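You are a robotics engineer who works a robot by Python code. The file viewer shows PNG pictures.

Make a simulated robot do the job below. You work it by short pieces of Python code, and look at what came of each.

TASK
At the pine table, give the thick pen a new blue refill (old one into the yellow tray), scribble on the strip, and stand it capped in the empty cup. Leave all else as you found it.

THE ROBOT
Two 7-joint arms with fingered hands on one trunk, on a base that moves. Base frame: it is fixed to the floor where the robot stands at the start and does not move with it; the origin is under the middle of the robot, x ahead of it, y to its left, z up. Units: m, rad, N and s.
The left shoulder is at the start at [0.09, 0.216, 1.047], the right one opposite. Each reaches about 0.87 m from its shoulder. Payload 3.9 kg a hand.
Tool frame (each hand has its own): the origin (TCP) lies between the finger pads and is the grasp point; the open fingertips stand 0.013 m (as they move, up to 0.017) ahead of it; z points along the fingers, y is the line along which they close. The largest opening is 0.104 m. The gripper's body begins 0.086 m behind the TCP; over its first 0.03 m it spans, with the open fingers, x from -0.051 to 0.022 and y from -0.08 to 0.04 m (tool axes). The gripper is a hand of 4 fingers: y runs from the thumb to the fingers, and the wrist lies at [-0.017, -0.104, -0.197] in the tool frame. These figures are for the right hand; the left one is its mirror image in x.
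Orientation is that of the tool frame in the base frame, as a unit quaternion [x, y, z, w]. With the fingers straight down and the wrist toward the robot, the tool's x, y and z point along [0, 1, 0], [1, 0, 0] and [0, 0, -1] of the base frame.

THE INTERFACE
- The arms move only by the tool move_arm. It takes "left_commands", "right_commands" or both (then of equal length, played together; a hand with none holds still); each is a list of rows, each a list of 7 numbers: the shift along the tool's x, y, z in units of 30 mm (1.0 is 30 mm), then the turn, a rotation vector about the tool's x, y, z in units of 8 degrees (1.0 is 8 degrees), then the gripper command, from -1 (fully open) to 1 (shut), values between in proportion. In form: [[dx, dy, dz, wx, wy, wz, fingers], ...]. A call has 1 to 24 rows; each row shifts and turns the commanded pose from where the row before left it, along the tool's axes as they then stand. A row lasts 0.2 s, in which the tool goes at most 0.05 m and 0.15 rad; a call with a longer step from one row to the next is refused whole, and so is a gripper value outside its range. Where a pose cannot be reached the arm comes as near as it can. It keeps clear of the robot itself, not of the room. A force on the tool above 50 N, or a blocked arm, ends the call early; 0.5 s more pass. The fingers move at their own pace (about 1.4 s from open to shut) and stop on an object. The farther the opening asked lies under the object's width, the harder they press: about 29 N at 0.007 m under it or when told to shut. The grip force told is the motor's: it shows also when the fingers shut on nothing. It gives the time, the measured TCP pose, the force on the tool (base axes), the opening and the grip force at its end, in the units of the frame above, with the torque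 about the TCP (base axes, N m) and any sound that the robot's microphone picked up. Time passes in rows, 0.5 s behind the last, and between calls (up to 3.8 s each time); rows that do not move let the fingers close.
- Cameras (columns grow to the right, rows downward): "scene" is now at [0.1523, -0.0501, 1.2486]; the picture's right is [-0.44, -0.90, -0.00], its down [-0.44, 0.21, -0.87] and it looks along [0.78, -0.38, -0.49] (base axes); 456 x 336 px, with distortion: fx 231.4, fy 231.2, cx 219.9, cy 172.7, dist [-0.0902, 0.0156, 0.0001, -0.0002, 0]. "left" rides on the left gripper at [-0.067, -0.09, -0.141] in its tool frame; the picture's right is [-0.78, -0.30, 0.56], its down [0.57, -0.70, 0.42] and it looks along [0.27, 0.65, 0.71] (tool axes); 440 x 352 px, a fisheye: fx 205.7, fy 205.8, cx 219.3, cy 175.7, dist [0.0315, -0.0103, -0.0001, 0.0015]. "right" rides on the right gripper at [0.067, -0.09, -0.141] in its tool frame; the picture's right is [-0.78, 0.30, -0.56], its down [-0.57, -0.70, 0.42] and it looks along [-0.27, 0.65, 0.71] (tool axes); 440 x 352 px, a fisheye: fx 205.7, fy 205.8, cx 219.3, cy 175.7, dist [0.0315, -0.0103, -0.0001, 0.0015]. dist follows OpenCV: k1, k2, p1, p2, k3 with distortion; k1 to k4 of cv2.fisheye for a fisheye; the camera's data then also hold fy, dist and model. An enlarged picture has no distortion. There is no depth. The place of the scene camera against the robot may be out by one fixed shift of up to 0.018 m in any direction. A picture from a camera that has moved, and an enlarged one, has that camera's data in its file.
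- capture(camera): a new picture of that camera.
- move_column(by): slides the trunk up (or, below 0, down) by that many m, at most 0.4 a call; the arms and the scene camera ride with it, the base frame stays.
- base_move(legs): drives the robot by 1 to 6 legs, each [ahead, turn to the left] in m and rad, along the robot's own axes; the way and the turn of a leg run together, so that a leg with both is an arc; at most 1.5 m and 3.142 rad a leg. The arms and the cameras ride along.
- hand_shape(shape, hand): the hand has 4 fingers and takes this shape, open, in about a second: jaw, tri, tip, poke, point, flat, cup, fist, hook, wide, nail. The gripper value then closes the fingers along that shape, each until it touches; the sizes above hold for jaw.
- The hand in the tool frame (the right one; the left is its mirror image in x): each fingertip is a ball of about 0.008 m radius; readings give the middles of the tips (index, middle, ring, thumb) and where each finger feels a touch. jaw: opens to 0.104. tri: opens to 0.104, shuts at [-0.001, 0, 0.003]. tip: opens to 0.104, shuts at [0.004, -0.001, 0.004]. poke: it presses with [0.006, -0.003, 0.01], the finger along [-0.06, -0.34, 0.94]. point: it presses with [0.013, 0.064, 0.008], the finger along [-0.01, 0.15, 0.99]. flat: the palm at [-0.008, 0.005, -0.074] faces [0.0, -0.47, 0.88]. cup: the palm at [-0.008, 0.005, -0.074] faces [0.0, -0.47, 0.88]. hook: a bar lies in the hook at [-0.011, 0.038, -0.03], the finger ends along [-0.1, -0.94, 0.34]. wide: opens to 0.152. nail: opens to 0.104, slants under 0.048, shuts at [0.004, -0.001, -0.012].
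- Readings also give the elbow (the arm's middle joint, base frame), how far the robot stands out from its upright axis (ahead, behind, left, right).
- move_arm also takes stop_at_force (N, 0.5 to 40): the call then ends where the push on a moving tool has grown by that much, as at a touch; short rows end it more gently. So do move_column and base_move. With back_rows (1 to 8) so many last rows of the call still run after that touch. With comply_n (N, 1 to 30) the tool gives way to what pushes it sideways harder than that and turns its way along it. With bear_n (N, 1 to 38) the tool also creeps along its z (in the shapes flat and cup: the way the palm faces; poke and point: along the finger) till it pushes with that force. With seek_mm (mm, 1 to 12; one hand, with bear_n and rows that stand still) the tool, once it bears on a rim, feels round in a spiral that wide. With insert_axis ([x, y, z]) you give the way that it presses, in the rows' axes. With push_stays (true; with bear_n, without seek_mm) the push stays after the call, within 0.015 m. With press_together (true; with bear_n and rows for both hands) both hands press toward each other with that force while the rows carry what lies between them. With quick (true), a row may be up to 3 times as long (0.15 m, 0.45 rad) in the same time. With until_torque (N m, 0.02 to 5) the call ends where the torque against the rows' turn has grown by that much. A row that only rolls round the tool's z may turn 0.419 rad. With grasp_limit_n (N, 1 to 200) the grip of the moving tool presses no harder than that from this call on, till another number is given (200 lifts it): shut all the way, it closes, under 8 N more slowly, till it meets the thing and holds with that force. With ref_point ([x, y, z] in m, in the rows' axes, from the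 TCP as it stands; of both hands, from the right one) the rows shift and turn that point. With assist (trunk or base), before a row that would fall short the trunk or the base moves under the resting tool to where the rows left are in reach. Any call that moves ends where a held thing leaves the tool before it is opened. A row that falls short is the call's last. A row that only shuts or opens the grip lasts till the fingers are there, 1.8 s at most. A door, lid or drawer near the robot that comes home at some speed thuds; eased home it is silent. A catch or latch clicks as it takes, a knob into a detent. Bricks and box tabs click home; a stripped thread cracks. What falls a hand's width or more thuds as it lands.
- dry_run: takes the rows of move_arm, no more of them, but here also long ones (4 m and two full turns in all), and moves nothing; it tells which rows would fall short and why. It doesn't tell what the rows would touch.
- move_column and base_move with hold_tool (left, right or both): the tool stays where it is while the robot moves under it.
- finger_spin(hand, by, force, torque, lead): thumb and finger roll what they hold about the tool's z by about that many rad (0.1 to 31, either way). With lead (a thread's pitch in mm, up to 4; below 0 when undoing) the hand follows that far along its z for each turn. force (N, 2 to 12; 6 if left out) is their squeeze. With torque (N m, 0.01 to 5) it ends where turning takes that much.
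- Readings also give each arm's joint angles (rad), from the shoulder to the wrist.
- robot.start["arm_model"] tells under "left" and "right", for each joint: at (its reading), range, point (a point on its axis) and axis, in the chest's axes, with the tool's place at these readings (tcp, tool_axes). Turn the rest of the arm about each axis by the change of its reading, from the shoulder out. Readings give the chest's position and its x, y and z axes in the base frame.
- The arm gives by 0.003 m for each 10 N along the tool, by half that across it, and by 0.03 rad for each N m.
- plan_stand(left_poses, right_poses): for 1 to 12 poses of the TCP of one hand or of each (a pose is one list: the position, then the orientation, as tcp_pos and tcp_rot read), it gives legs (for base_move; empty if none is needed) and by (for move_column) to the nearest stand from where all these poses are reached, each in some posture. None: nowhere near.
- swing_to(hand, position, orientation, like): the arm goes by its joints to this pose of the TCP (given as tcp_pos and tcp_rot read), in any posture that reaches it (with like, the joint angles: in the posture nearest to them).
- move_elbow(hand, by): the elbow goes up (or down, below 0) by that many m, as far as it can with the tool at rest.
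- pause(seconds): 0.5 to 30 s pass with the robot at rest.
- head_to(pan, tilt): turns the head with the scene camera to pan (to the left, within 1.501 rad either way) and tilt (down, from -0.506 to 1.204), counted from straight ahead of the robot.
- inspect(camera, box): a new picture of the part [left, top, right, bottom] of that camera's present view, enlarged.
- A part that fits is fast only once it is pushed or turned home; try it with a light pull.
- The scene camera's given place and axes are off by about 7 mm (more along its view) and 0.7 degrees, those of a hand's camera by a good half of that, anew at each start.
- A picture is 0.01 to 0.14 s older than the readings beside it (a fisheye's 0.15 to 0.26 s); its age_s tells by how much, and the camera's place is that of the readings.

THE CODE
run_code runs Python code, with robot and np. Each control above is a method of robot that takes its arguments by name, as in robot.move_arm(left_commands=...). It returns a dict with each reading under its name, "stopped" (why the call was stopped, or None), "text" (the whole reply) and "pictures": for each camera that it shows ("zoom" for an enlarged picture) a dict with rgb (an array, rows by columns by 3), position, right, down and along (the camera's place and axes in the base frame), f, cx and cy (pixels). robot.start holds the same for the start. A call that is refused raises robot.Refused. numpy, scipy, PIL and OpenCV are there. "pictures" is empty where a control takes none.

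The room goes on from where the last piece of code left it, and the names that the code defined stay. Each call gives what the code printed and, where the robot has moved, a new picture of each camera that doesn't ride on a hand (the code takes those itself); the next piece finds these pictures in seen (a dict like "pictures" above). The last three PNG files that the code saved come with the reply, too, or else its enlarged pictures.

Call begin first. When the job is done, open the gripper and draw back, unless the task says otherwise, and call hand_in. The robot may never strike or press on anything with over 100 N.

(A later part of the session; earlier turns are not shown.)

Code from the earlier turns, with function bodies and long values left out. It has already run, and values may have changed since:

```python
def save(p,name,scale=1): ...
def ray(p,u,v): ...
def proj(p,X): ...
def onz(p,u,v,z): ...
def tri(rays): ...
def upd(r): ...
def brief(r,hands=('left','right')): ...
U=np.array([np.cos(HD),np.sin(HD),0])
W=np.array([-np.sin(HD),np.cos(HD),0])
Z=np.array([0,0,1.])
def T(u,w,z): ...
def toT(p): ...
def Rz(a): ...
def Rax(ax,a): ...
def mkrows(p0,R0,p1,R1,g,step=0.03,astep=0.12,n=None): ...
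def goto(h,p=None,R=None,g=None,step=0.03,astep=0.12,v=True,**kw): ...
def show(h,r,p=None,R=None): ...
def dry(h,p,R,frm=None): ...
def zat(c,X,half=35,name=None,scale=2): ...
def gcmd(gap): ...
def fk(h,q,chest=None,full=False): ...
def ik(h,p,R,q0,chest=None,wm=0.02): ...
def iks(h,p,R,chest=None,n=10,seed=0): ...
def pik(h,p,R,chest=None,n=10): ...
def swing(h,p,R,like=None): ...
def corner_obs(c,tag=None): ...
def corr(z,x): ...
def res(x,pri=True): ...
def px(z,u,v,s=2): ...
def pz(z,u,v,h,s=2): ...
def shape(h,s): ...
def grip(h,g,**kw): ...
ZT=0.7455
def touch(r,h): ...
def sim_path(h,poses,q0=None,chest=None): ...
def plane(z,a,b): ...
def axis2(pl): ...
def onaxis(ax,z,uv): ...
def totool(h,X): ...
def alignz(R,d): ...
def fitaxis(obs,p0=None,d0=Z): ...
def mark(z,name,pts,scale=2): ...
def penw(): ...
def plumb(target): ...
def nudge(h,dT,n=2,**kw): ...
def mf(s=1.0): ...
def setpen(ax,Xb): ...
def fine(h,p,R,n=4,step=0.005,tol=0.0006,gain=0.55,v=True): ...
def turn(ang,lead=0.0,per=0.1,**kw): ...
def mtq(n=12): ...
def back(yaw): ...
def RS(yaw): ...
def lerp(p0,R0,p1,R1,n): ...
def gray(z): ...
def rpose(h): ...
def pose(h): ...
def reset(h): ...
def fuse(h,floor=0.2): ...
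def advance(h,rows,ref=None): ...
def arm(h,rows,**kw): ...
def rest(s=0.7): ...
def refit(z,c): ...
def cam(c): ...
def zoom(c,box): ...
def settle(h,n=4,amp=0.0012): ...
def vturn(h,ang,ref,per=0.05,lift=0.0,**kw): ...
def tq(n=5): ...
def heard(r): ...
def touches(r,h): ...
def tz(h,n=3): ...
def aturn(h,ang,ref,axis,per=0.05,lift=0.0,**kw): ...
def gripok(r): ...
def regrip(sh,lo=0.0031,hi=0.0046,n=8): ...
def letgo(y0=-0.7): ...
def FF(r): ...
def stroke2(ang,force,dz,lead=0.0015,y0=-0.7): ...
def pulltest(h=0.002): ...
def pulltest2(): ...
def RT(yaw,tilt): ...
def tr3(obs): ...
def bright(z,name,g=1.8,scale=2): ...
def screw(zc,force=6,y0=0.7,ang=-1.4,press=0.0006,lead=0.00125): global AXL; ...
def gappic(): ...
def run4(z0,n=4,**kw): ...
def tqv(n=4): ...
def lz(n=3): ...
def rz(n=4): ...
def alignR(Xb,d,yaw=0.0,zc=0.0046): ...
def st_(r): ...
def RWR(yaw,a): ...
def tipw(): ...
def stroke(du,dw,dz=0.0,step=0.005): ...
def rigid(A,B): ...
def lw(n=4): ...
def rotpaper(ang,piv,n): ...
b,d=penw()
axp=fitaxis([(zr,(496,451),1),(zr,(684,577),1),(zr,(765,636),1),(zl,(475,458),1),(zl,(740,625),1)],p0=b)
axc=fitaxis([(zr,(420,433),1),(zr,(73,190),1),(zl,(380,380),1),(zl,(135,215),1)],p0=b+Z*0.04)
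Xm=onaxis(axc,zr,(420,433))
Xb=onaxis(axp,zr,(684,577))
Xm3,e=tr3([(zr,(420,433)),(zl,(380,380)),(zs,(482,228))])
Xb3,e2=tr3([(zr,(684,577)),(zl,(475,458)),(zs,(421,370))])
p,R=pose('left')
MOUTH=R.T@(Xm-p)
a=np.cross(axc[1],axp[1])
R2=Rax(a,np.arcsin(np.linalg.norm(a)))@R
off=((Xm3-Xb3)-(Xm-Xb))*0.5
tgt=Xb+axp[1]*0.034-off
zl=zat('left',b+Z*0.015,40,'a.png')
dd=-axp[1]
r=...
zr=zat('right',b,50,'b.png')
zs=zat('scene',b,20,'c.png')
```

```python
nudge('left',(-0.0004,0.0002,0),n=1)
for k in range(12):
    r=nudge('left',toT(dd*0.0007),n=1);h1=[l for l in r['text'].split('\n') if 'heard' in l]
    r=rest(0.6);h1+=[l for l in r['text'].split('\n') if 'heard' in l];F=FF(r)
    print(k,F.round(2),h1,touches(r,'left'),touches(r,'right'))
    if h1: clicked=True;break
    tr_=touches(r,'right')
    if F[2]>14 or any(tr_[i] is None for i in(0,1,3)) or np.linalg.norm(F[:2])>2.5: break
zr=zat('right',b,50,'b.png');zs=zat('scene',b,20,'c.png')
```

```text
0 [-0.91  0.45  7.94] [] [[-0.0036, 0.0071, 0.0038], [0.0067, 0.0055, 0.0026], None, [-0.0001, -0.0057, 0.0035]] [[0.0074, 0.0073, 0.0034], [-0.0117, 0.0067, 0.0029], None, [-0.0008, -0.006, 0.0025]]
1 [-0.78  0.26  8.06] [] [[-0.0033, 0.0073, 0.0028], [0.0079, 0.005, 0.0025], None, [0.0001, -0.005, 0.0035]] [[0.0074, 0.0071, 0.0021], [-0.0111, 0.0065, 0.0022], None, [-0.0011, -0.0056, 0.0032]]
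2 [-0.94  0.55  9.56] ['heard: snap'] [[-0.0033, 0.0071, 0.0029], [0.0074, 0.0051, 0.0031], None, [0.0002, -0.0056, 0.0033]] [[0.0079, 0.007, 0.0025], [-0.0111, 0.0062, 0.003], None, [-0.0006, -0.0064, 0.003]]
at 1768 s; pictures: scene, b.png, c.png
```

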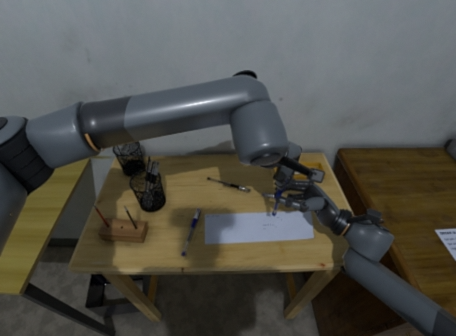

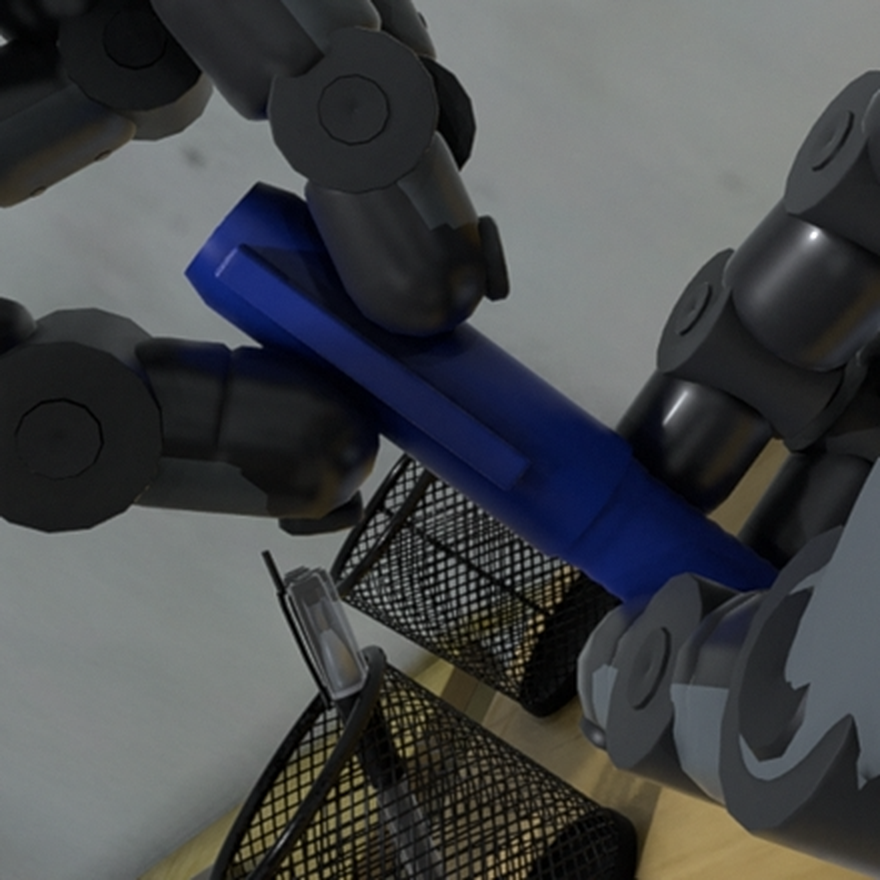

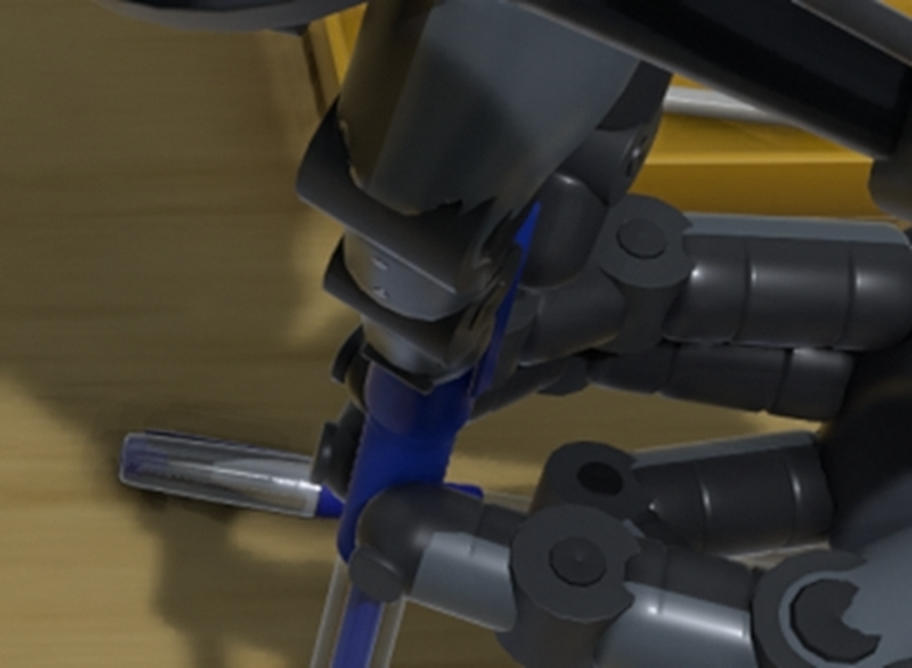

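```python
r=nudge('left',toT(-dd*0.005),n=5);heard(r);r=rest(0.8);F=FF(r);print(F.round(2))
for k in range(12):
    if F[2]<-1.3: break
    r=nudge('left',toT(-dd*0.0006),n=1);heard(r);r=rest(0.8);heard(r);F=FF(r);print(k,F.round(2))
r=nudge('left',toT(dd*0.0012),n=2);r=mf(0.8)
zs=zat('scene',T(1.0,0.39,0.80),35);bright(zs,'a.png',1.4);zr=zat('right',b,50,'b.png');zl=zat('left',T(1.0,0.39,0.8),40,'c.png')
```

```text
[-0.49  0.43  5.71]
0 [-0.08  0.26  4.44]
1 [-0.31  0.1   3.74]
2 [-0.19  0.23  3.54]
3 [-0.33  0.21  3.44]
4 [-0.32  0.16  3.3 ]
5 [-0.37  0.17  1.96]
6 [-0.46  0.34  1.45]
7 [-0.4   0.35 -0.02]
8 [-0.45  0.07  0.12]
9 [-0.42  0.25 -0.77]
10 [-0.39  0.11 -1.5 ]
meanF L [-0.054  -0.1549 -0.31  ] R [ 0.0853 -0.0666  0.55  ] L [ 0.7599 -0.0667  0.9359] R [ 0.7595 -0.0714  0.8844] gaps 0.0045 0.0093 gf 12.8 13.6
    ['left_touch: [[-0.0041, 0.0061, 0.0027], [0.007, 0.005, 0.0041], -, [0.0009, -0.005, 0.0031]]'] ['right_touch: [[0.0083, 0.0068, 0.0032], [-0.0108, 0.0068, 0.0026], -, [-0.0003, -0.0059, 0.0025]]']
at 1785 s; pictures: scene, a.png, b.png, c.png
```

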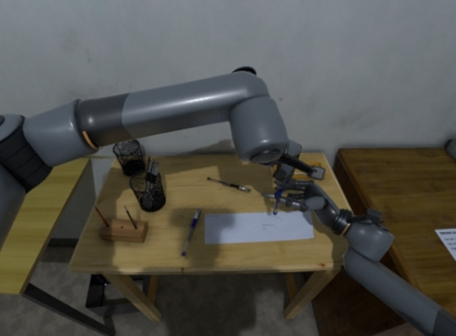

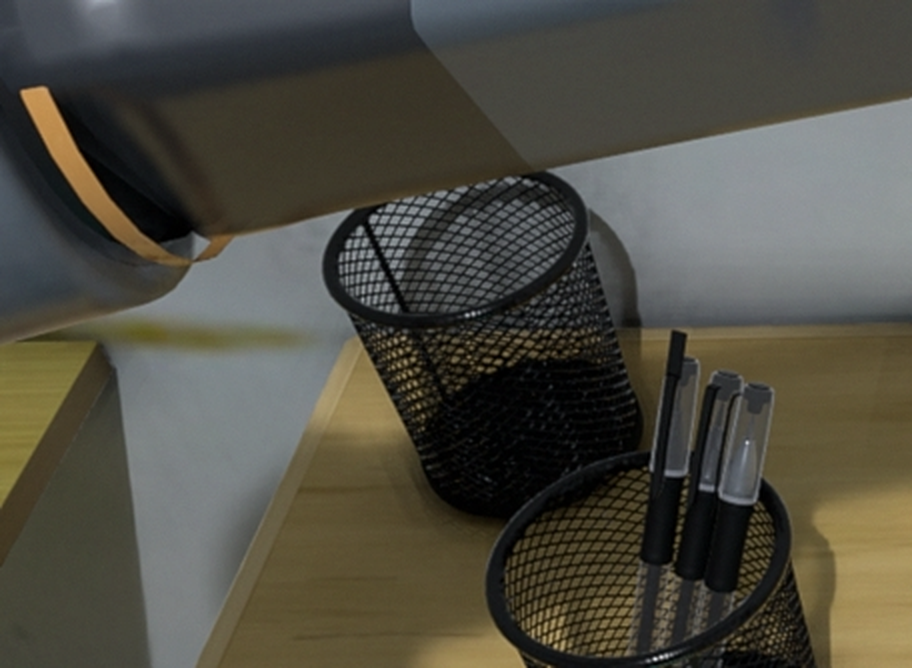

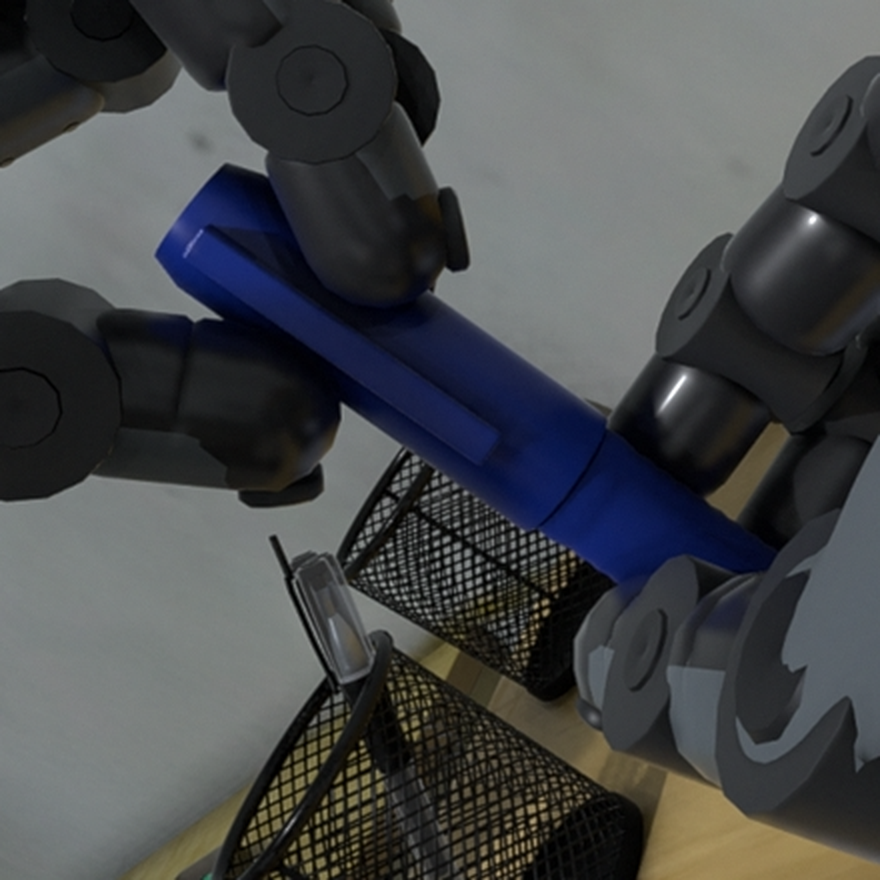

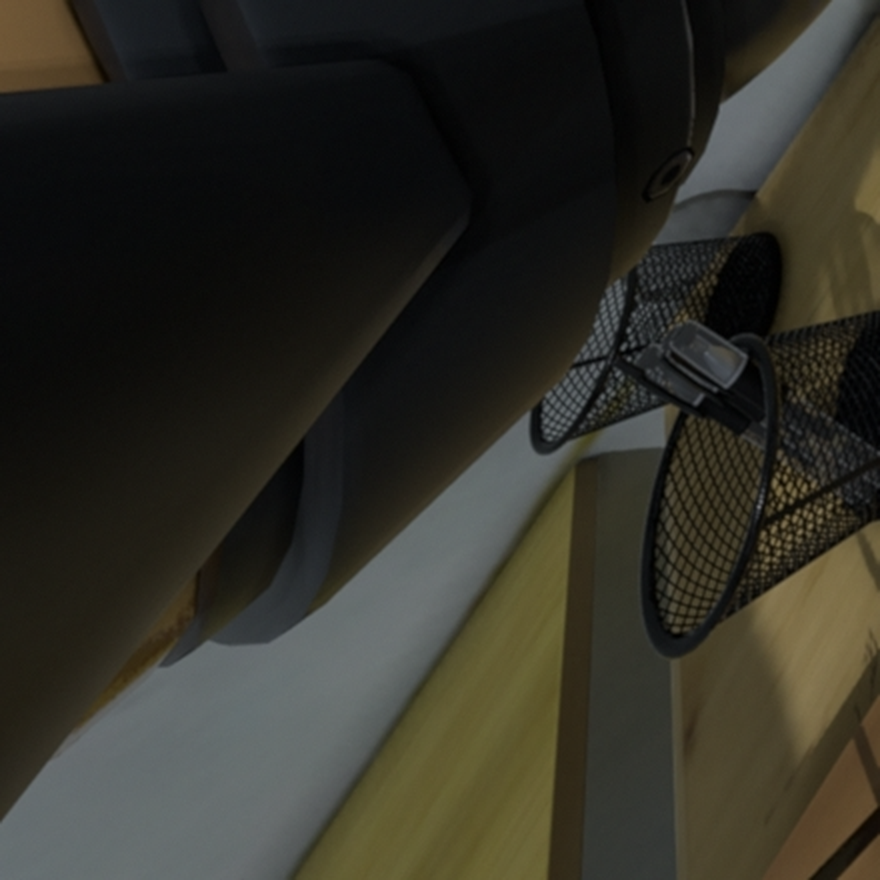

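```python
nudge('left',toT(dd*0.002),n=2);r=mf(0.6);nudge('left',toT(-dd*0.0015),n=2);r=mf(0.6)
arm('left',[[0,0,0,0,0,0,1.0]],grasp_limit_n=10);print(tz('left'))
arm('right',[[0,0,0,0,0,0,gcmd(g)] for g in (0.010,0.014,0.02,0.03)]);r=mf(0.8)
p,R=pose('right');goto('right',p-R[:,2]*0.06,R,step=0.01);goto('right',T(0.72,-0.20,0.90),R,step=0.02);r=mf(0.6)
for h in (0.09,0.10,0.11): print(h,pz(zs,455,245,ZT+h),pz(zs,323,270,ZT+h),pz(zs,589,222,ZT+h))
print('base',pz(zs,533,440,ZT+0.003))
zr=zat('right',b-Z*0.03,60,'b.png');zs2=zat('scene',b-Z*0.03,30,'c.png')
```

```text
meanF L [-0.9737  0.1725  1.46  ] R [ 0.9168 -0.1597 -1.92  ] L [ 0.7598 -0.0668  0.9339] R [ 0.7598 -0.0713  0.8843] gaps 0.0045 0.0093 gf 12.9 14.1
    ['left_touch: [[-0.004, 0.0059, 0.0031], [0.007, 0.0053, 0.0039], -, [0.0006, -0.0055, 0.0031]]'] ['right_touch: [[0.0079, 0.0071, 0.0029], [-0.0111, 0.0063, 0.0029], -, [-0.0009, -0.0054, 0.0029]]']
meanF L [-0.613  0.292  0.35 ] R [ 0.8379 -0.0805 -0.92  ] L [ 0.7599 -0.0668  0.9353] R [ 0.7598 -0.0713  0.8843] gaps 0.0034 0.0082 gf 12.7 14.2
    ['left_touch: [[-0.0036, 0.0067, 0.0026], [0.0062, 0.0046, 0.0045], -, [0.0, -0.0051, 0.0025]]'] ['right_touch: [[0.008, 0.0073, 0.0027], [-0.0113, 0.0059, 0.0028], -, [-0.0011, -0.006, 0.0031]]']
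[[-0.0038  0.0058  0.0029]
 [ 0.0069  0.0053  0.0031]
 [    nan     nan     nan]
 [-0.     -0.0049  0.0031]]
meanF L [-0.0596  0.2752 -0.34  ] R [ 0.1899  0.0945 -0.13  ] L [ 0.7599 -0.0668  0.9353] R [ 0.76   -0.0712  0.8843] gaps 0.0047 0.0271 gf 7.3 0.0
    ['left_touch: [[-0.0044, 0.0064, 0.0034], [0.0071, 0.005, 0.0047], -, [0.0011, -0.0052, 0.0024]]'] []
right T=[ 0.7595 -0.1311  0.8814] F=[-0.8538  0.0331  0.2   ] tq=[0.0095 0.0031 0.02  ] gap=0.0271 gf=0.1 err=[-0. -0. -0.]mm 0.000rad stopped: None
    ["right joints allow a turn about the tool's z of: [0.698, -1.92]"]
right T=[ 0.72 -0.2   0.9 ] F=[0.3488 0.537  0.4   ] tq=[ 0.0443 -0.0064  0.01  ] gap=0.0271 gf=0.0 err=[ 0. -0. -0.]mm 0.000rad stopped: None
    ["right joints allow a turn about the tool's z of: [0.698, -1.745]"]
meanF L [-0.2493  0.2756 -0.01  ] R [ 0.1391 -0.0066 -0.07  ] L [ 0.7599 -0.0668  0.9353] R [ 0.7198 -0.2004  0.8998] gaps 0.0057 0.0271 gf 7.3 0.1
    ['left_touch: [[-0.0035, 0.0066, 0.0036], [0.0073, 0.0048, 0.004], -, [0.0005, -0.0049, 0.0034]]'] []
0.09 [1.0105 0.3875 0.8355] [0.9974 0.4304 0.8355] [1.0228 0.3425 0.8355]
0.1 [0.9979 0.3809 0.8455] [0.9851 0.4229 0.8455] [1.0099 0.3369 0.8455]
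0.11 [0.9853 0.3743 0.8555] [0.9728 0.4154 0.8555] [0.9971 0.3312 0.8555]
base [1.0003 0.3812 0.7485]
at 1796 s; pictures: scene, b.png, c.png
```

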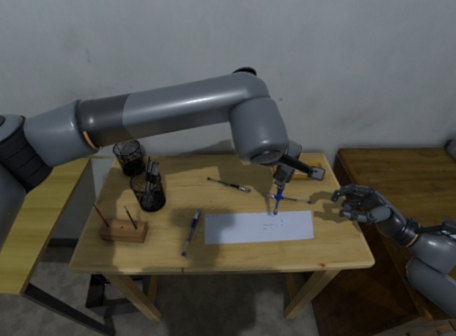

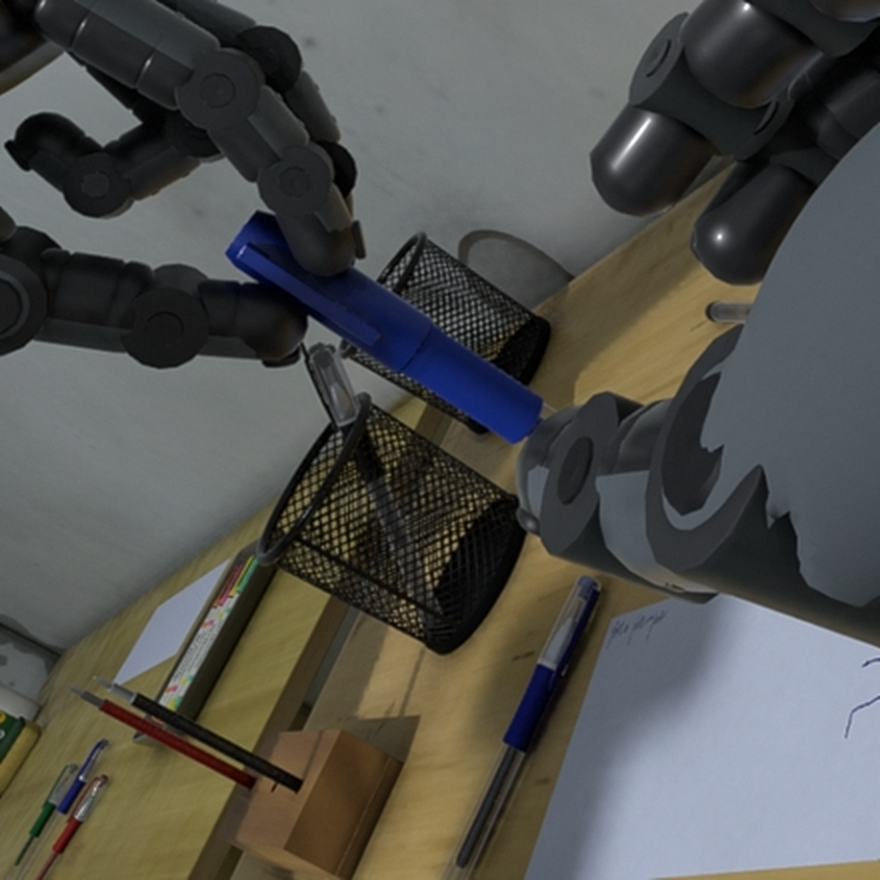

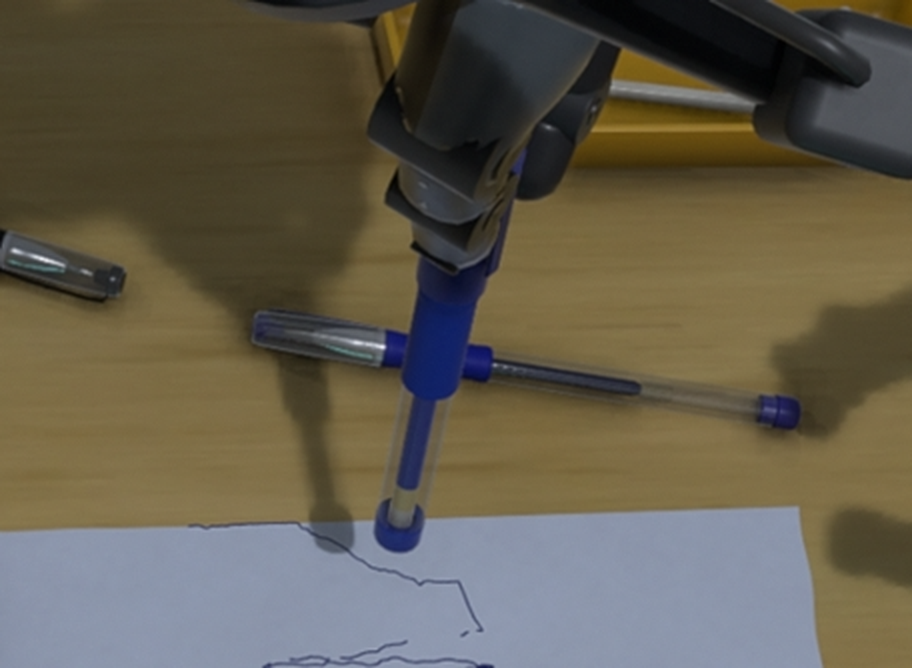

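```python
p,R=pose('left');Xtail=T(*pz(zs2,399,535,0.813));PT=R.T@(Xtail-p);print('tail',toT(Xtail),PT)
R0_=Rz(0.55)@R;RCUP=Rax(W,-0.15)@R0_
CUP=T(0.999,0.381,0)
dpen=RCUP@(PT-np.array([0.001,0.001,0.003]));dpen/=np.linalg.norm(dpen);print(toT(dpen))
pHov=CUP+T(-0.005,0,0.905)-RCUP@PT;pBot=CUP+T(0.012,0,0.752)-RCUP@PT;print(toT(pHov),toT(pBot))
pU=T(0.78,-0.03,1.05);pM=T(0.90,0.17,1.06)
q=sim_path('left',lerp(p,R,pU,Rz(0.2)@R,2)+lerp(pU,Rz(0.2)@R,pM,RCUP,2)+lerp(pM,RCUP,pHov+Z*0.03,RCUP,2)+lerp(pHov,RCUP,pBot,RCUP,2))
goto('left',pU,Rz(0.2)@R,step=0.015,astep=0.06)
goto('left',pM,RCUP,step=0.015,astep=0.06)
dry('left',pHov+Z*0.03,RCUP)
```

```text
tail [ 0.7549 -0.0692  0.813 ] [ 0.0012 -0.0099  0.1221]
[ 0.1151 -0.046  -0.9923]
[0.9786 0.3856 1.0264] [0.9956 0.3856 0.8734]
   [ 1.87  0.76 -1.52  1.72 -1.78  0.97 -2.06] e 0.000 m 0.79
   [ 1.93  0.82 -1.46  1.69 -1.69  1.09 -2.07] e 0.000 m 0.82
   [ 1.87  1.04 -1.48  1.74 -1.79  1.07 -2.07] e 0.000 m 0.77
   [ 1.8   1.2  -1.49  1.69 -1.87  1.03 -2.09] e 0.000 m 0.82
   [ 1.64  1.35 -1.42  1.55 -1.75  0.9  -2.43] e 0.000 m 0.57
   [ 1.43  1.37 -1.24  1.28 -1.58  0.84 -2.85] e 0.000 m 0.16
   [ 1.32  1.32 -1.36  1.27 -1.62  0.62 -2.78] e 0.000 m 0.22
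   [ 1.25  1.22 -1.44  1.18 -1.64  0.47 -2.77] e 0.000 m 0.23
left T=[ 0.78 -0.03  1.05] F=[0.5386 0.5999 0.4   ] tq=[-0.0442  0.038   0.03  ] gap=0.0051 gf=6.1 err=[0. 0. 0.]mm 0.000rad stopped: None
    ["left joints allow a turn about the tool's z of: [0.524, -2.094]", 'left_touch: [[-0.0038, 0.006, 0.0024], [0.007, 0.0047, 0.0042], -, [0.0004, -0.0048, 0.0033]]']
left T=[0.9  0.17 1.06] F=[0.0022 1.2649 0.1   ] tq=[ 0.0158 -0.0158 -0.01  ] gap=0.0051 gf=7.1 err=[0. 0. 0.]mm 0.000rad stopped: None
    ["left joints allow a turn about the tool's z of: [0.524, -2.443]", 'left_touch: [[-0.0041, 0.0065, 0.0031], [0.0072, 0.005, 0.004], -, [0.0004, -0.0053, 0.002]]']
every row is in reach
left fingertips at the last pose, as now bent (base frame): [[1.057, 0.048, 1.053], [1.061, 0.067, 1.051], [1.043, 0.096, 1.114], [1.038, 0.063, 1.049]]
at 1802 s; pictures: scene
```

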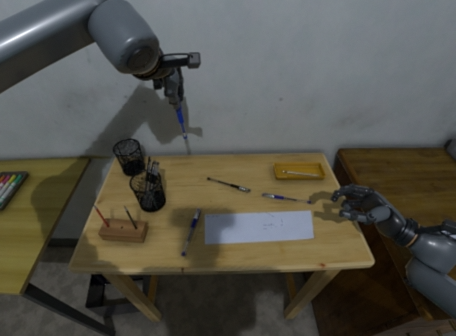

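```python
RCUP=Rax(W,-0.15)@Rz(0.15)@R0_
pHov=CUP+T(-0.005,0,0.905)-RCUP@PT;pBot=CUP+T(0.012,0,0.752)-RCUP@PT
r=goto('left',pHov+Z*0.03,RCUP,step=0.015,astep=0.05)
r=goto('left',CUP+T(-0.003,0,0.865)-RCUP@PT,RCUP,step=0.012,stop_at_force=3);print(r['left_joint angles']);rest(0.8)
zl=zat('left',CUP+Z*0.845,70);bright(zl,'a.png',1.4);zs=zat('scene',CUP+Z*0.86,40);bright(zs,'b.png',1.4);zr=zat('right',CUP+Z*0.88,40,'c.png')
```

```text
left T=[0.9779 0.386  1.0563] F=[ 0.0006  0.3162 -0.1   ] tq=[-0.0031  0.0095 -0.03  ] gap=0.0052 gf=8.1 err=[ 0.  0. -0.]mm 0.000rad stopped: None
    ["left joints allow a turn about the tool's z of: [0.175, -1.92]", 'left_touch: [[-0.0041, 0.0065, 0.0039], [0.0069, 0.0053, 0.004], -, [0.0004, -0.0054, 0.0026]]']
left T=[0.9799 0.386  0.9863] F=[ 0.3791 -0.1904 -0.6   ] tq=[0.   0.   0.01] gap=0.0052 gf=7.9 err=[ 0.  0. -0.]mm 0.000rad stopped: None
    ["left joints allow a turn about the tool's z of: [0.175, -1.92]", 'left_touch: [[-0.0039, 0.0071, 0.0039], [0.0071, 0.0048, 0.0044], -, [0.0003, -0.0046, 0.0029]]']
[1.173, 1.316, -1.014, 1.358, -1.899, 0.86, -2.545]
at 1810 s; pictures: scene, a.png, b.png, c.png
```

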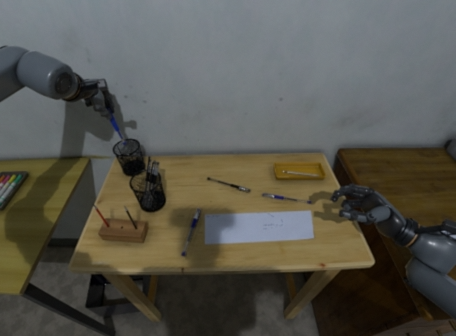

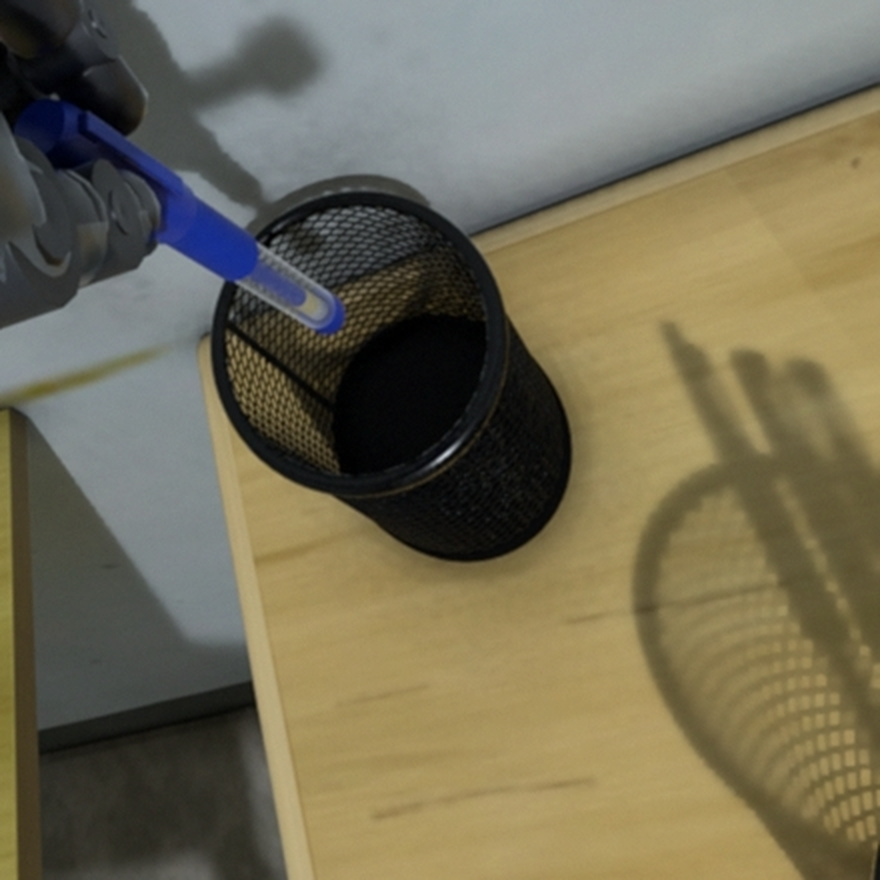

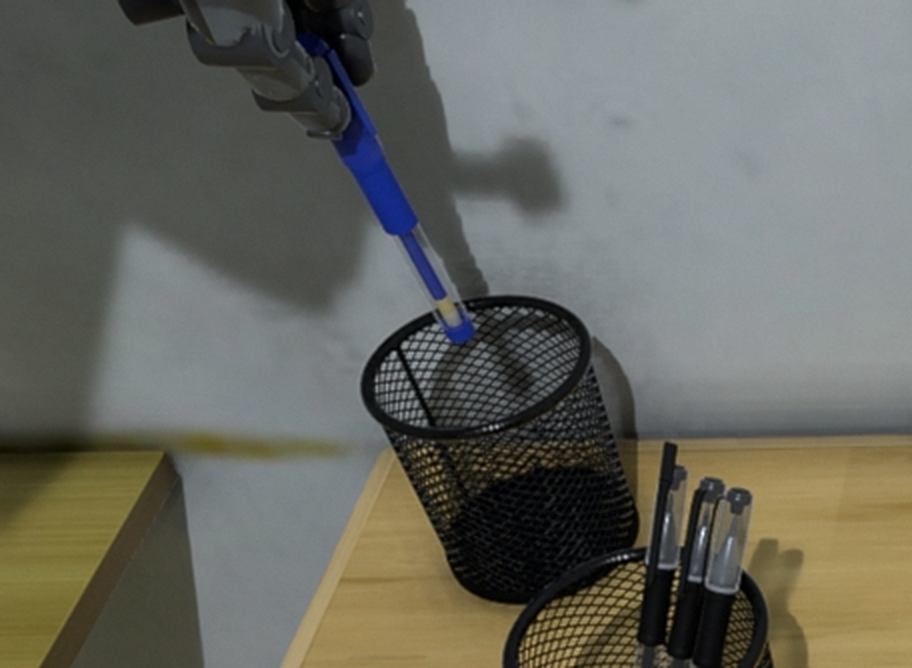

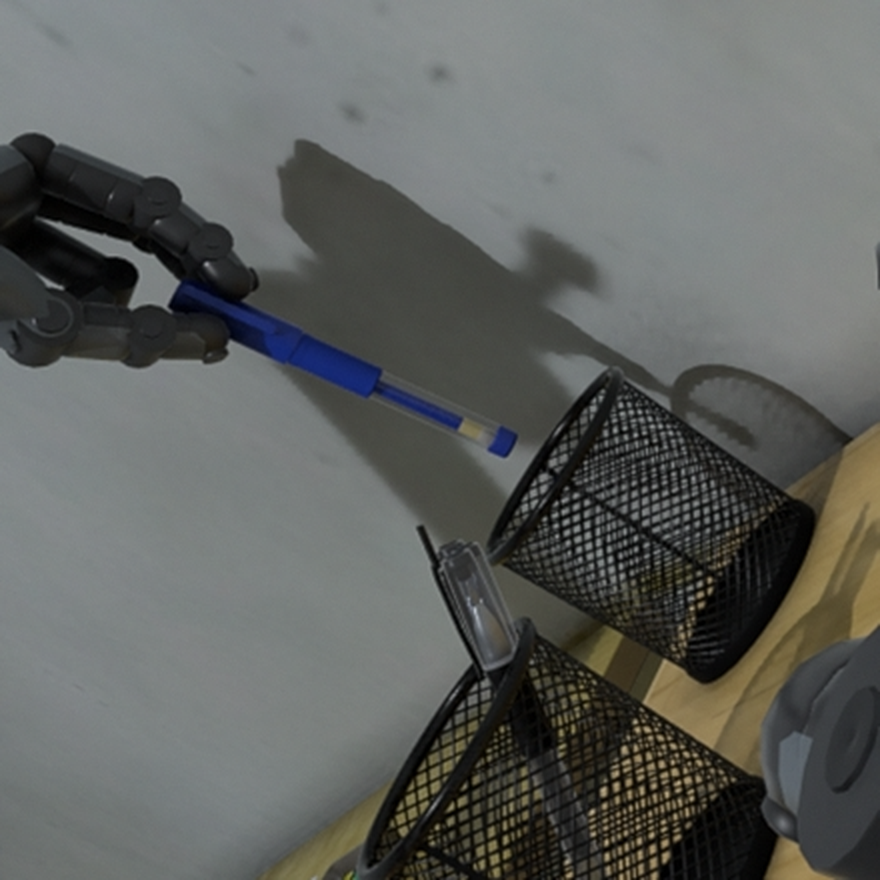

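```python
r=goto('left',CUP+T(0.003,0,0.765)-RCUP@PT,RCUP,step=0.008,stop_at_force=2)
if not r['stopped']:
    r=nudge('left',(0,0,-0.022),n=22,stop_at_force=1.5);heard(r)
r=mf(0.8);p,R=pose('left');print('tail',toT(p+R@PT))
zl=zat('left',CUP+Z*0.83,90);bright(zl,'a.png',1.6);zs=zat('scene',CUP+Z*0.83,35);bright(zs,'b.png',1.6);zr=zat('right',CUP+Z*0.83,35);bright(zr,'c.png',1.4)
```

```text
left T=[0.9859 0.386  0.8863] F=[ 0.3791 -0.1904  0.3   ] tq=[ 0.0158 -0.0158 -0.02  ] gap=0.0048 gf=10.1 err=[-0.  0.  0.]mm 0.000rad stopped: None
    ["left joints allow a turn about the tool's z of: [0.175, -1.92]", 'left_touch: [[-0.004, 0.0076, 0.0043], [0.0065, 0.0045, 0.0043], -, [0.0001, -0.0045, 0.0033]]']
    [] stopped in row 14 (left hand): the force on the tool changed by as much as was asked; the commanded pose now lies on the row's line, as far along as the tool got
meanF L [-0.2244  0.0731  0.98  ] R [ 0.0345 -0.1677 -0.3   ] L [0.984  0.3872 0.8737] R [ 0.7195 -0.2004  0.8997] gaps 0.0047 0.0271 gf 9.6 0.1
    ['left_touch: [[-0.0041, 0.0067, 0.0038], [0.0069, 0.0048, 0.0038], -, [0.0003, -0.0045, 0.0035]]'] []
tail [1.0002 0.3814 0.7525]
at 1819 s; pictures: scene, a.png, b.png, c.png
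```

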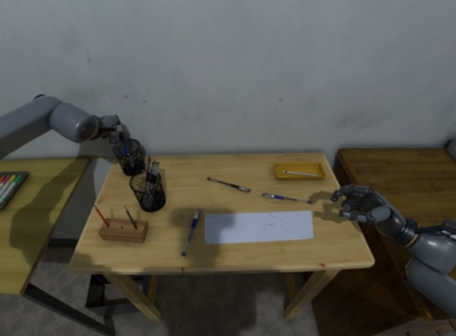

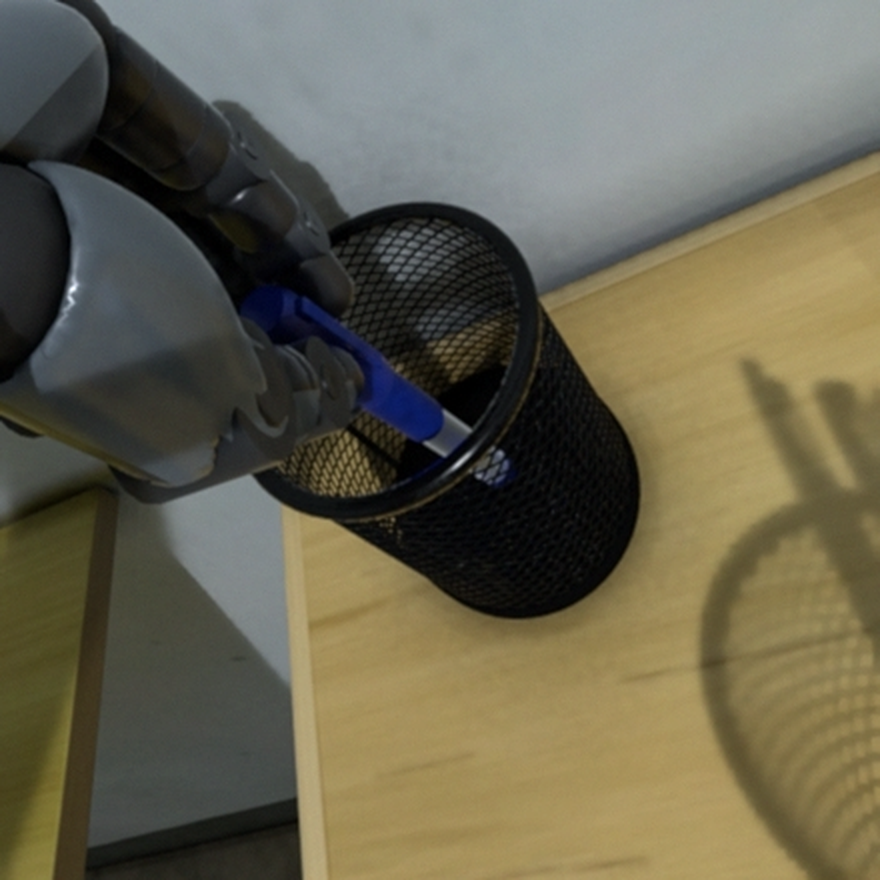

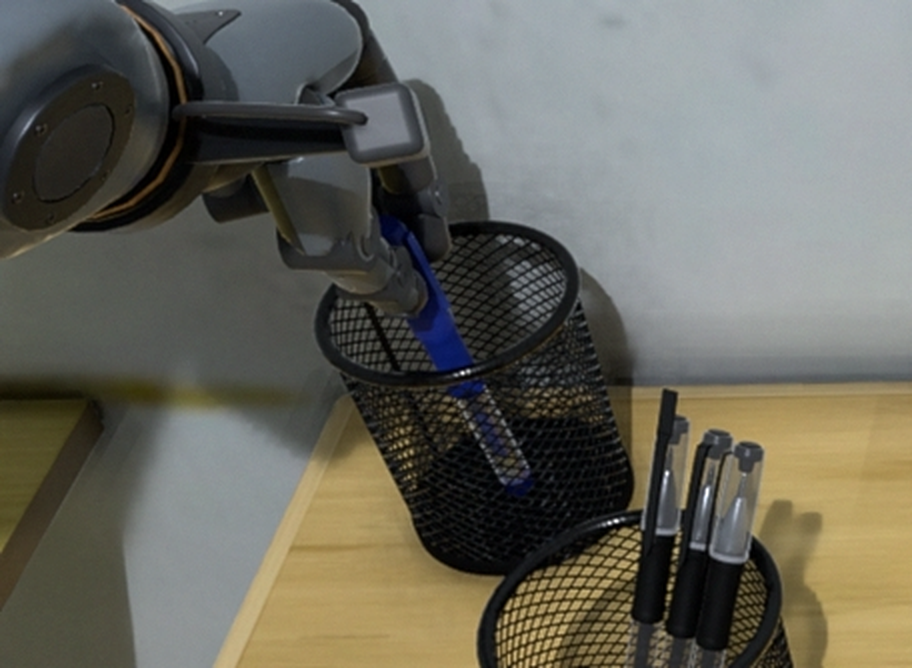

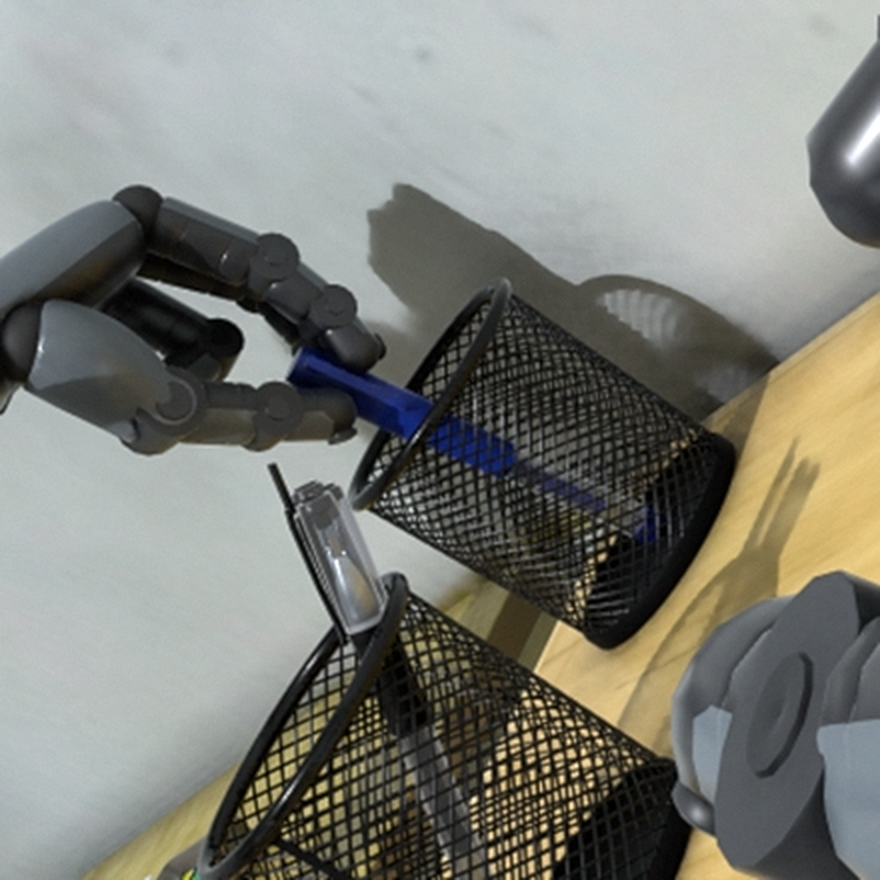

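```python
r=nudge('left',(-0.008,0.001,-0.0008),n=4,stop_at_force=2.5);heard(r);mf(0.6)
r=arm('left',[[0,0,0,0,0,0,gcmd(g)] for g in (0.009,0.013,0.017,0.022,0.027,0.033,0.039,0.045)],stop_at_force=4);heard(r);r=rest(1.0);heard(r);mf(0.6)
r=nudge('left',(-0.002,0,0.02),n=8,stop_at_force=3);heard(r)
r=nudge('left',(-0.01,0,0.07),n=7,stop_at_force=3);heard(r);r=rest(1.5);heard(r)
zl=zat('left',CUP+Z*0.83,70);bright(zl,'a.png',1.6);zs=zat('scene',CUP+Z*0.83,35);bright(zs,'b.png',1.6);zr=zat('right',CUP+Z*0.83,30);bright(zr,'c.png',1.4)
```

```text
meanF L [-0.1232  0.0856  1.14  ] R [-0.4934 -0.0687 -0.03  ] L [0.9765 0.3882 0.872 ] R [ 0.7195 -0.2004  0.8997] gaps 0.0048 0.0271 gf 7.0 0.0
    ['left_touch: [[-0.0038, 0.0059, 0.0045], [0.0064, 0.0049, 0.0041], -, [-0.0004, -0.0056, 0.0028]]'] []
meanF L [-0.133  -0.1073 -0.38  ] R [-0.3134 -0.1671 -0.44  ] L [0.9767 0.3882 0.8716] R [ 0.7195 -0.2004  0.8997] gaps 0.0421 0.0271 gf 0.0 0.0
    [] []
at 1833 s; pictures: scene, a.png, b.png, c.png
```

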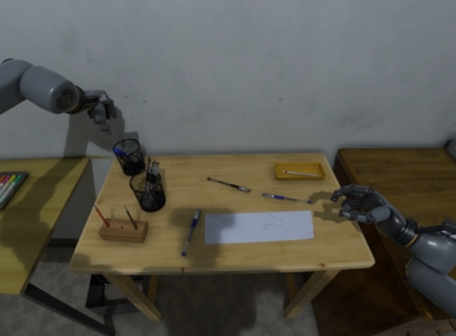

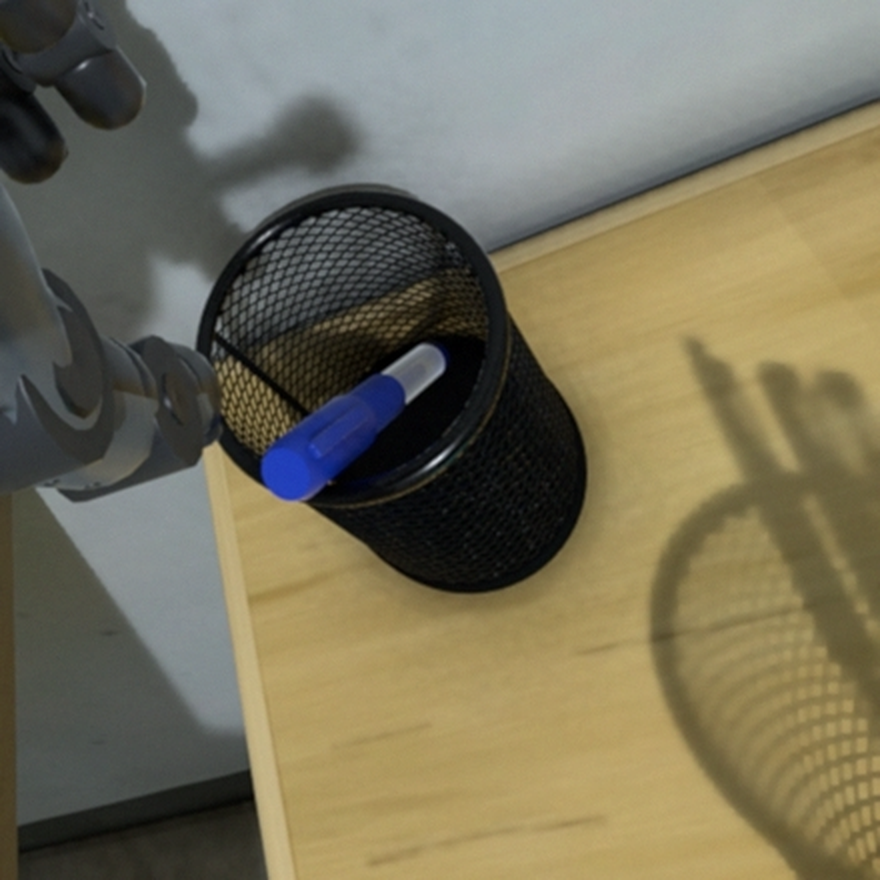

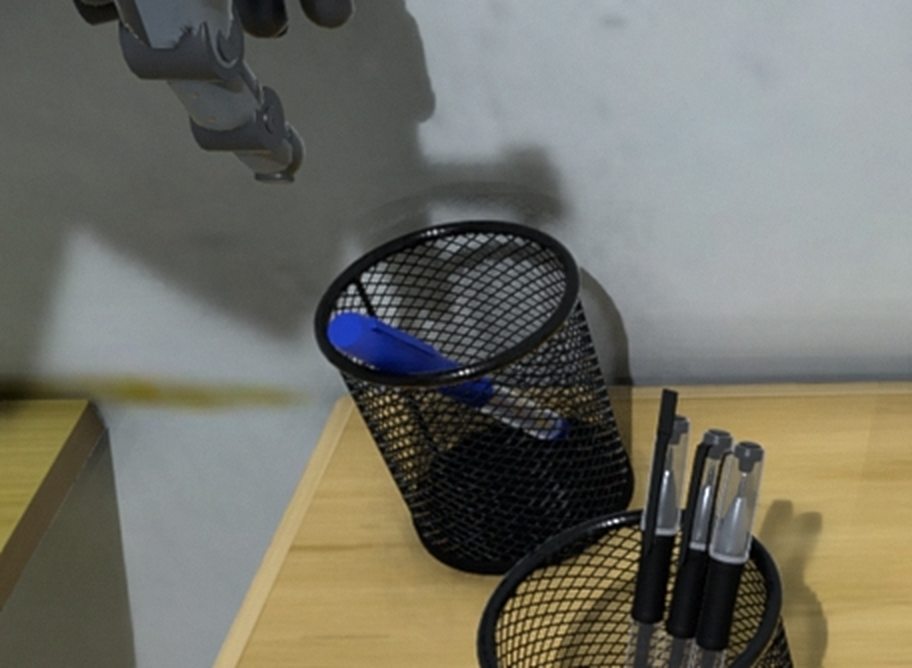

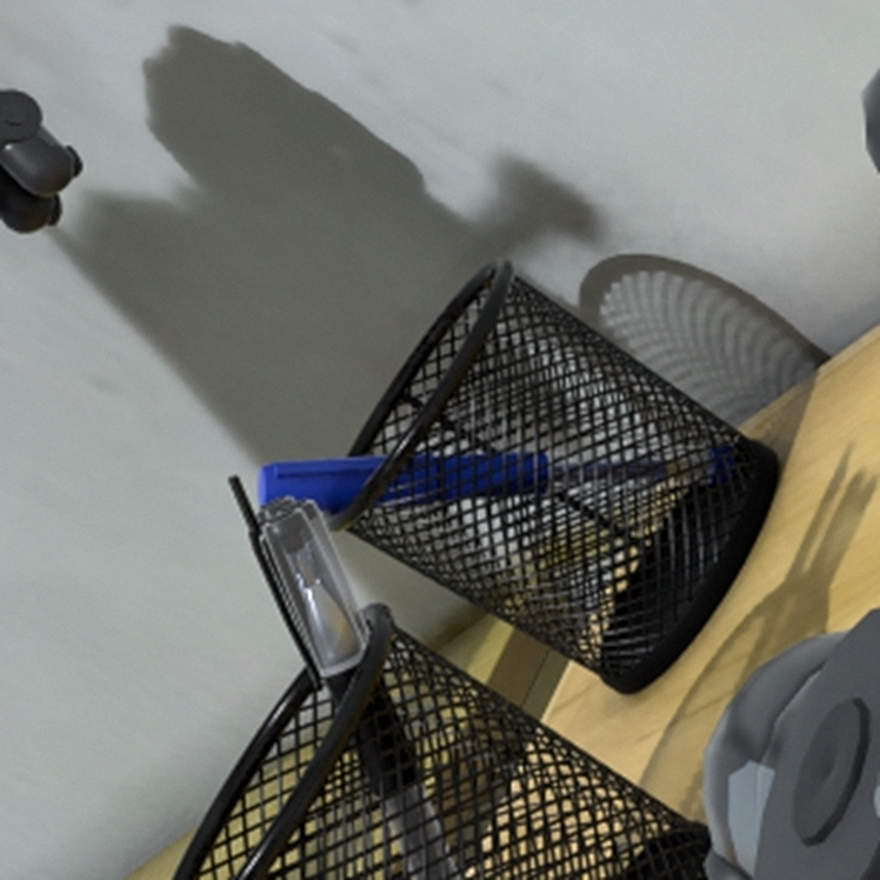

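```python
pl,Rl=pose('left');pr,Rr=pose('right')
print(pl@U,pl@W,pl[2],pr@U,pr@W,pr[2])
r=goto('left',T(0.94,0.38,1.03))
print(r['stopped'])
if not r['stopped']:
    r=goto('left',T(0.72,0.28,1.03))
    print(r['stopped'])
    r=goto('right',T(0.64,-0.22,0.96))
    print(r['stopped'])
print(r['text'])
```

```text
0.9647609610031653 0.3881587974088468 0.9615749999999997 0.7194845906564007 -0.20039350399677103 0.8997279999999999
left T=[0.94 0.38 1.03] F=[ 0.0022  1.2649 -0.5   ] tq=[0.019  0.0379 0.01  ] gap=0.0421 gf=0.2 err=[ 0.  0. -0.]mm 0.000rad stopped: None
    ["left joints allow a turn about the tool's z of: [0.175, -2.269]"]
None
left T=[0.72 0.28 1.03] F=[-0.2848 -0.0944 -1.3   ] tq=[-0.0348  0.0095  0.    ] gap=0.0421 gf=0.1 err=[-0. -0. -0.]mm 0.000rad stopped: None
    ["left joints allow a turn about the tool's z of: [0.524, -5.411]"]
None
right T=[ 0.64 -0.22  0.96] F=[ 0.3466 -0.7279 -0.6   ] tq=[0.0475 0.0157 0.04  ] gap=0.0271 gf=0.0 err=[0. 0. 0.]mm 0.000rad stopped: None
    ["right joints allow a turn about the tool's z of: [0.524, -2.094]"]
None
time: 1837.9
left_tcp_pos: [0.7701, 0.0374, 1.0288]
left_tcp_rot: [0.761, 0.64, 0.037, 0.103]
left_contact_force: [-0.1, -0.2, -0.7]
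left_torque: [-0.02, 0.01, 0.0]
left_finger_gap: 0.0421
left_grip_force: 0.0
left_shape: tri
left_fingertips: [[-0.0095, 0.0298, 0.0047], [0.0104, 0.03, 0.0041], [0.0303, -0.0074, -0.0547], [0.0012, -0.0317, 0.0028]]
left_joint angles: [1.155, 1.904, -0.808, 2.41, -1.85, 1.101, -1.916]
left_elbow: [0.5241, 0.4145, 1.232]
right_tcp_pos: [0.5364, -0.4095, 0.9598]
right_tcp_rot: [0.559, 0.408, 0.592, -0.413]
right_contact_force: [0.1, -0.8, -0.6]
right_torque: [0.05, 0.0, 0.04]
right_finger_gap: 0.0271
right_grip_force: 0.0
right_shape: tri
right_fingertips: [[0.009, 0.0237, 0.0039], [-0.0111, 0.0227, 0.0048], [-0.0306, -0.0071, -0.054], [0.0001, -0.0234, 0.0027]]
right_joint angles: [-0.787, 1.168, 0.115, 2.026, -0.035, 0.881, 2.498]
right_elbow: [0.0646, -0.457, 1.0452]
right joints allow a turn about the tool's z of: [0.524, -2.094]
trunk travel left (down, up): [-0.572, 0.368]
robot x, y, heading: [0.2677, -0.0176, -0.321]
stands out: [0.518, 0.239, 0.569, 0.547]
chest position: [0.2666, -0.0183, 1.1197]
chest axes: [[0.949, -0.3153, 0.0001], [0.3153, 0.949, -0.0001], [-0.0001, 0.0001, 1.0]]
head pan, tilt: [-0.002, 0.798]
at 1838 s; pictures: scene
```

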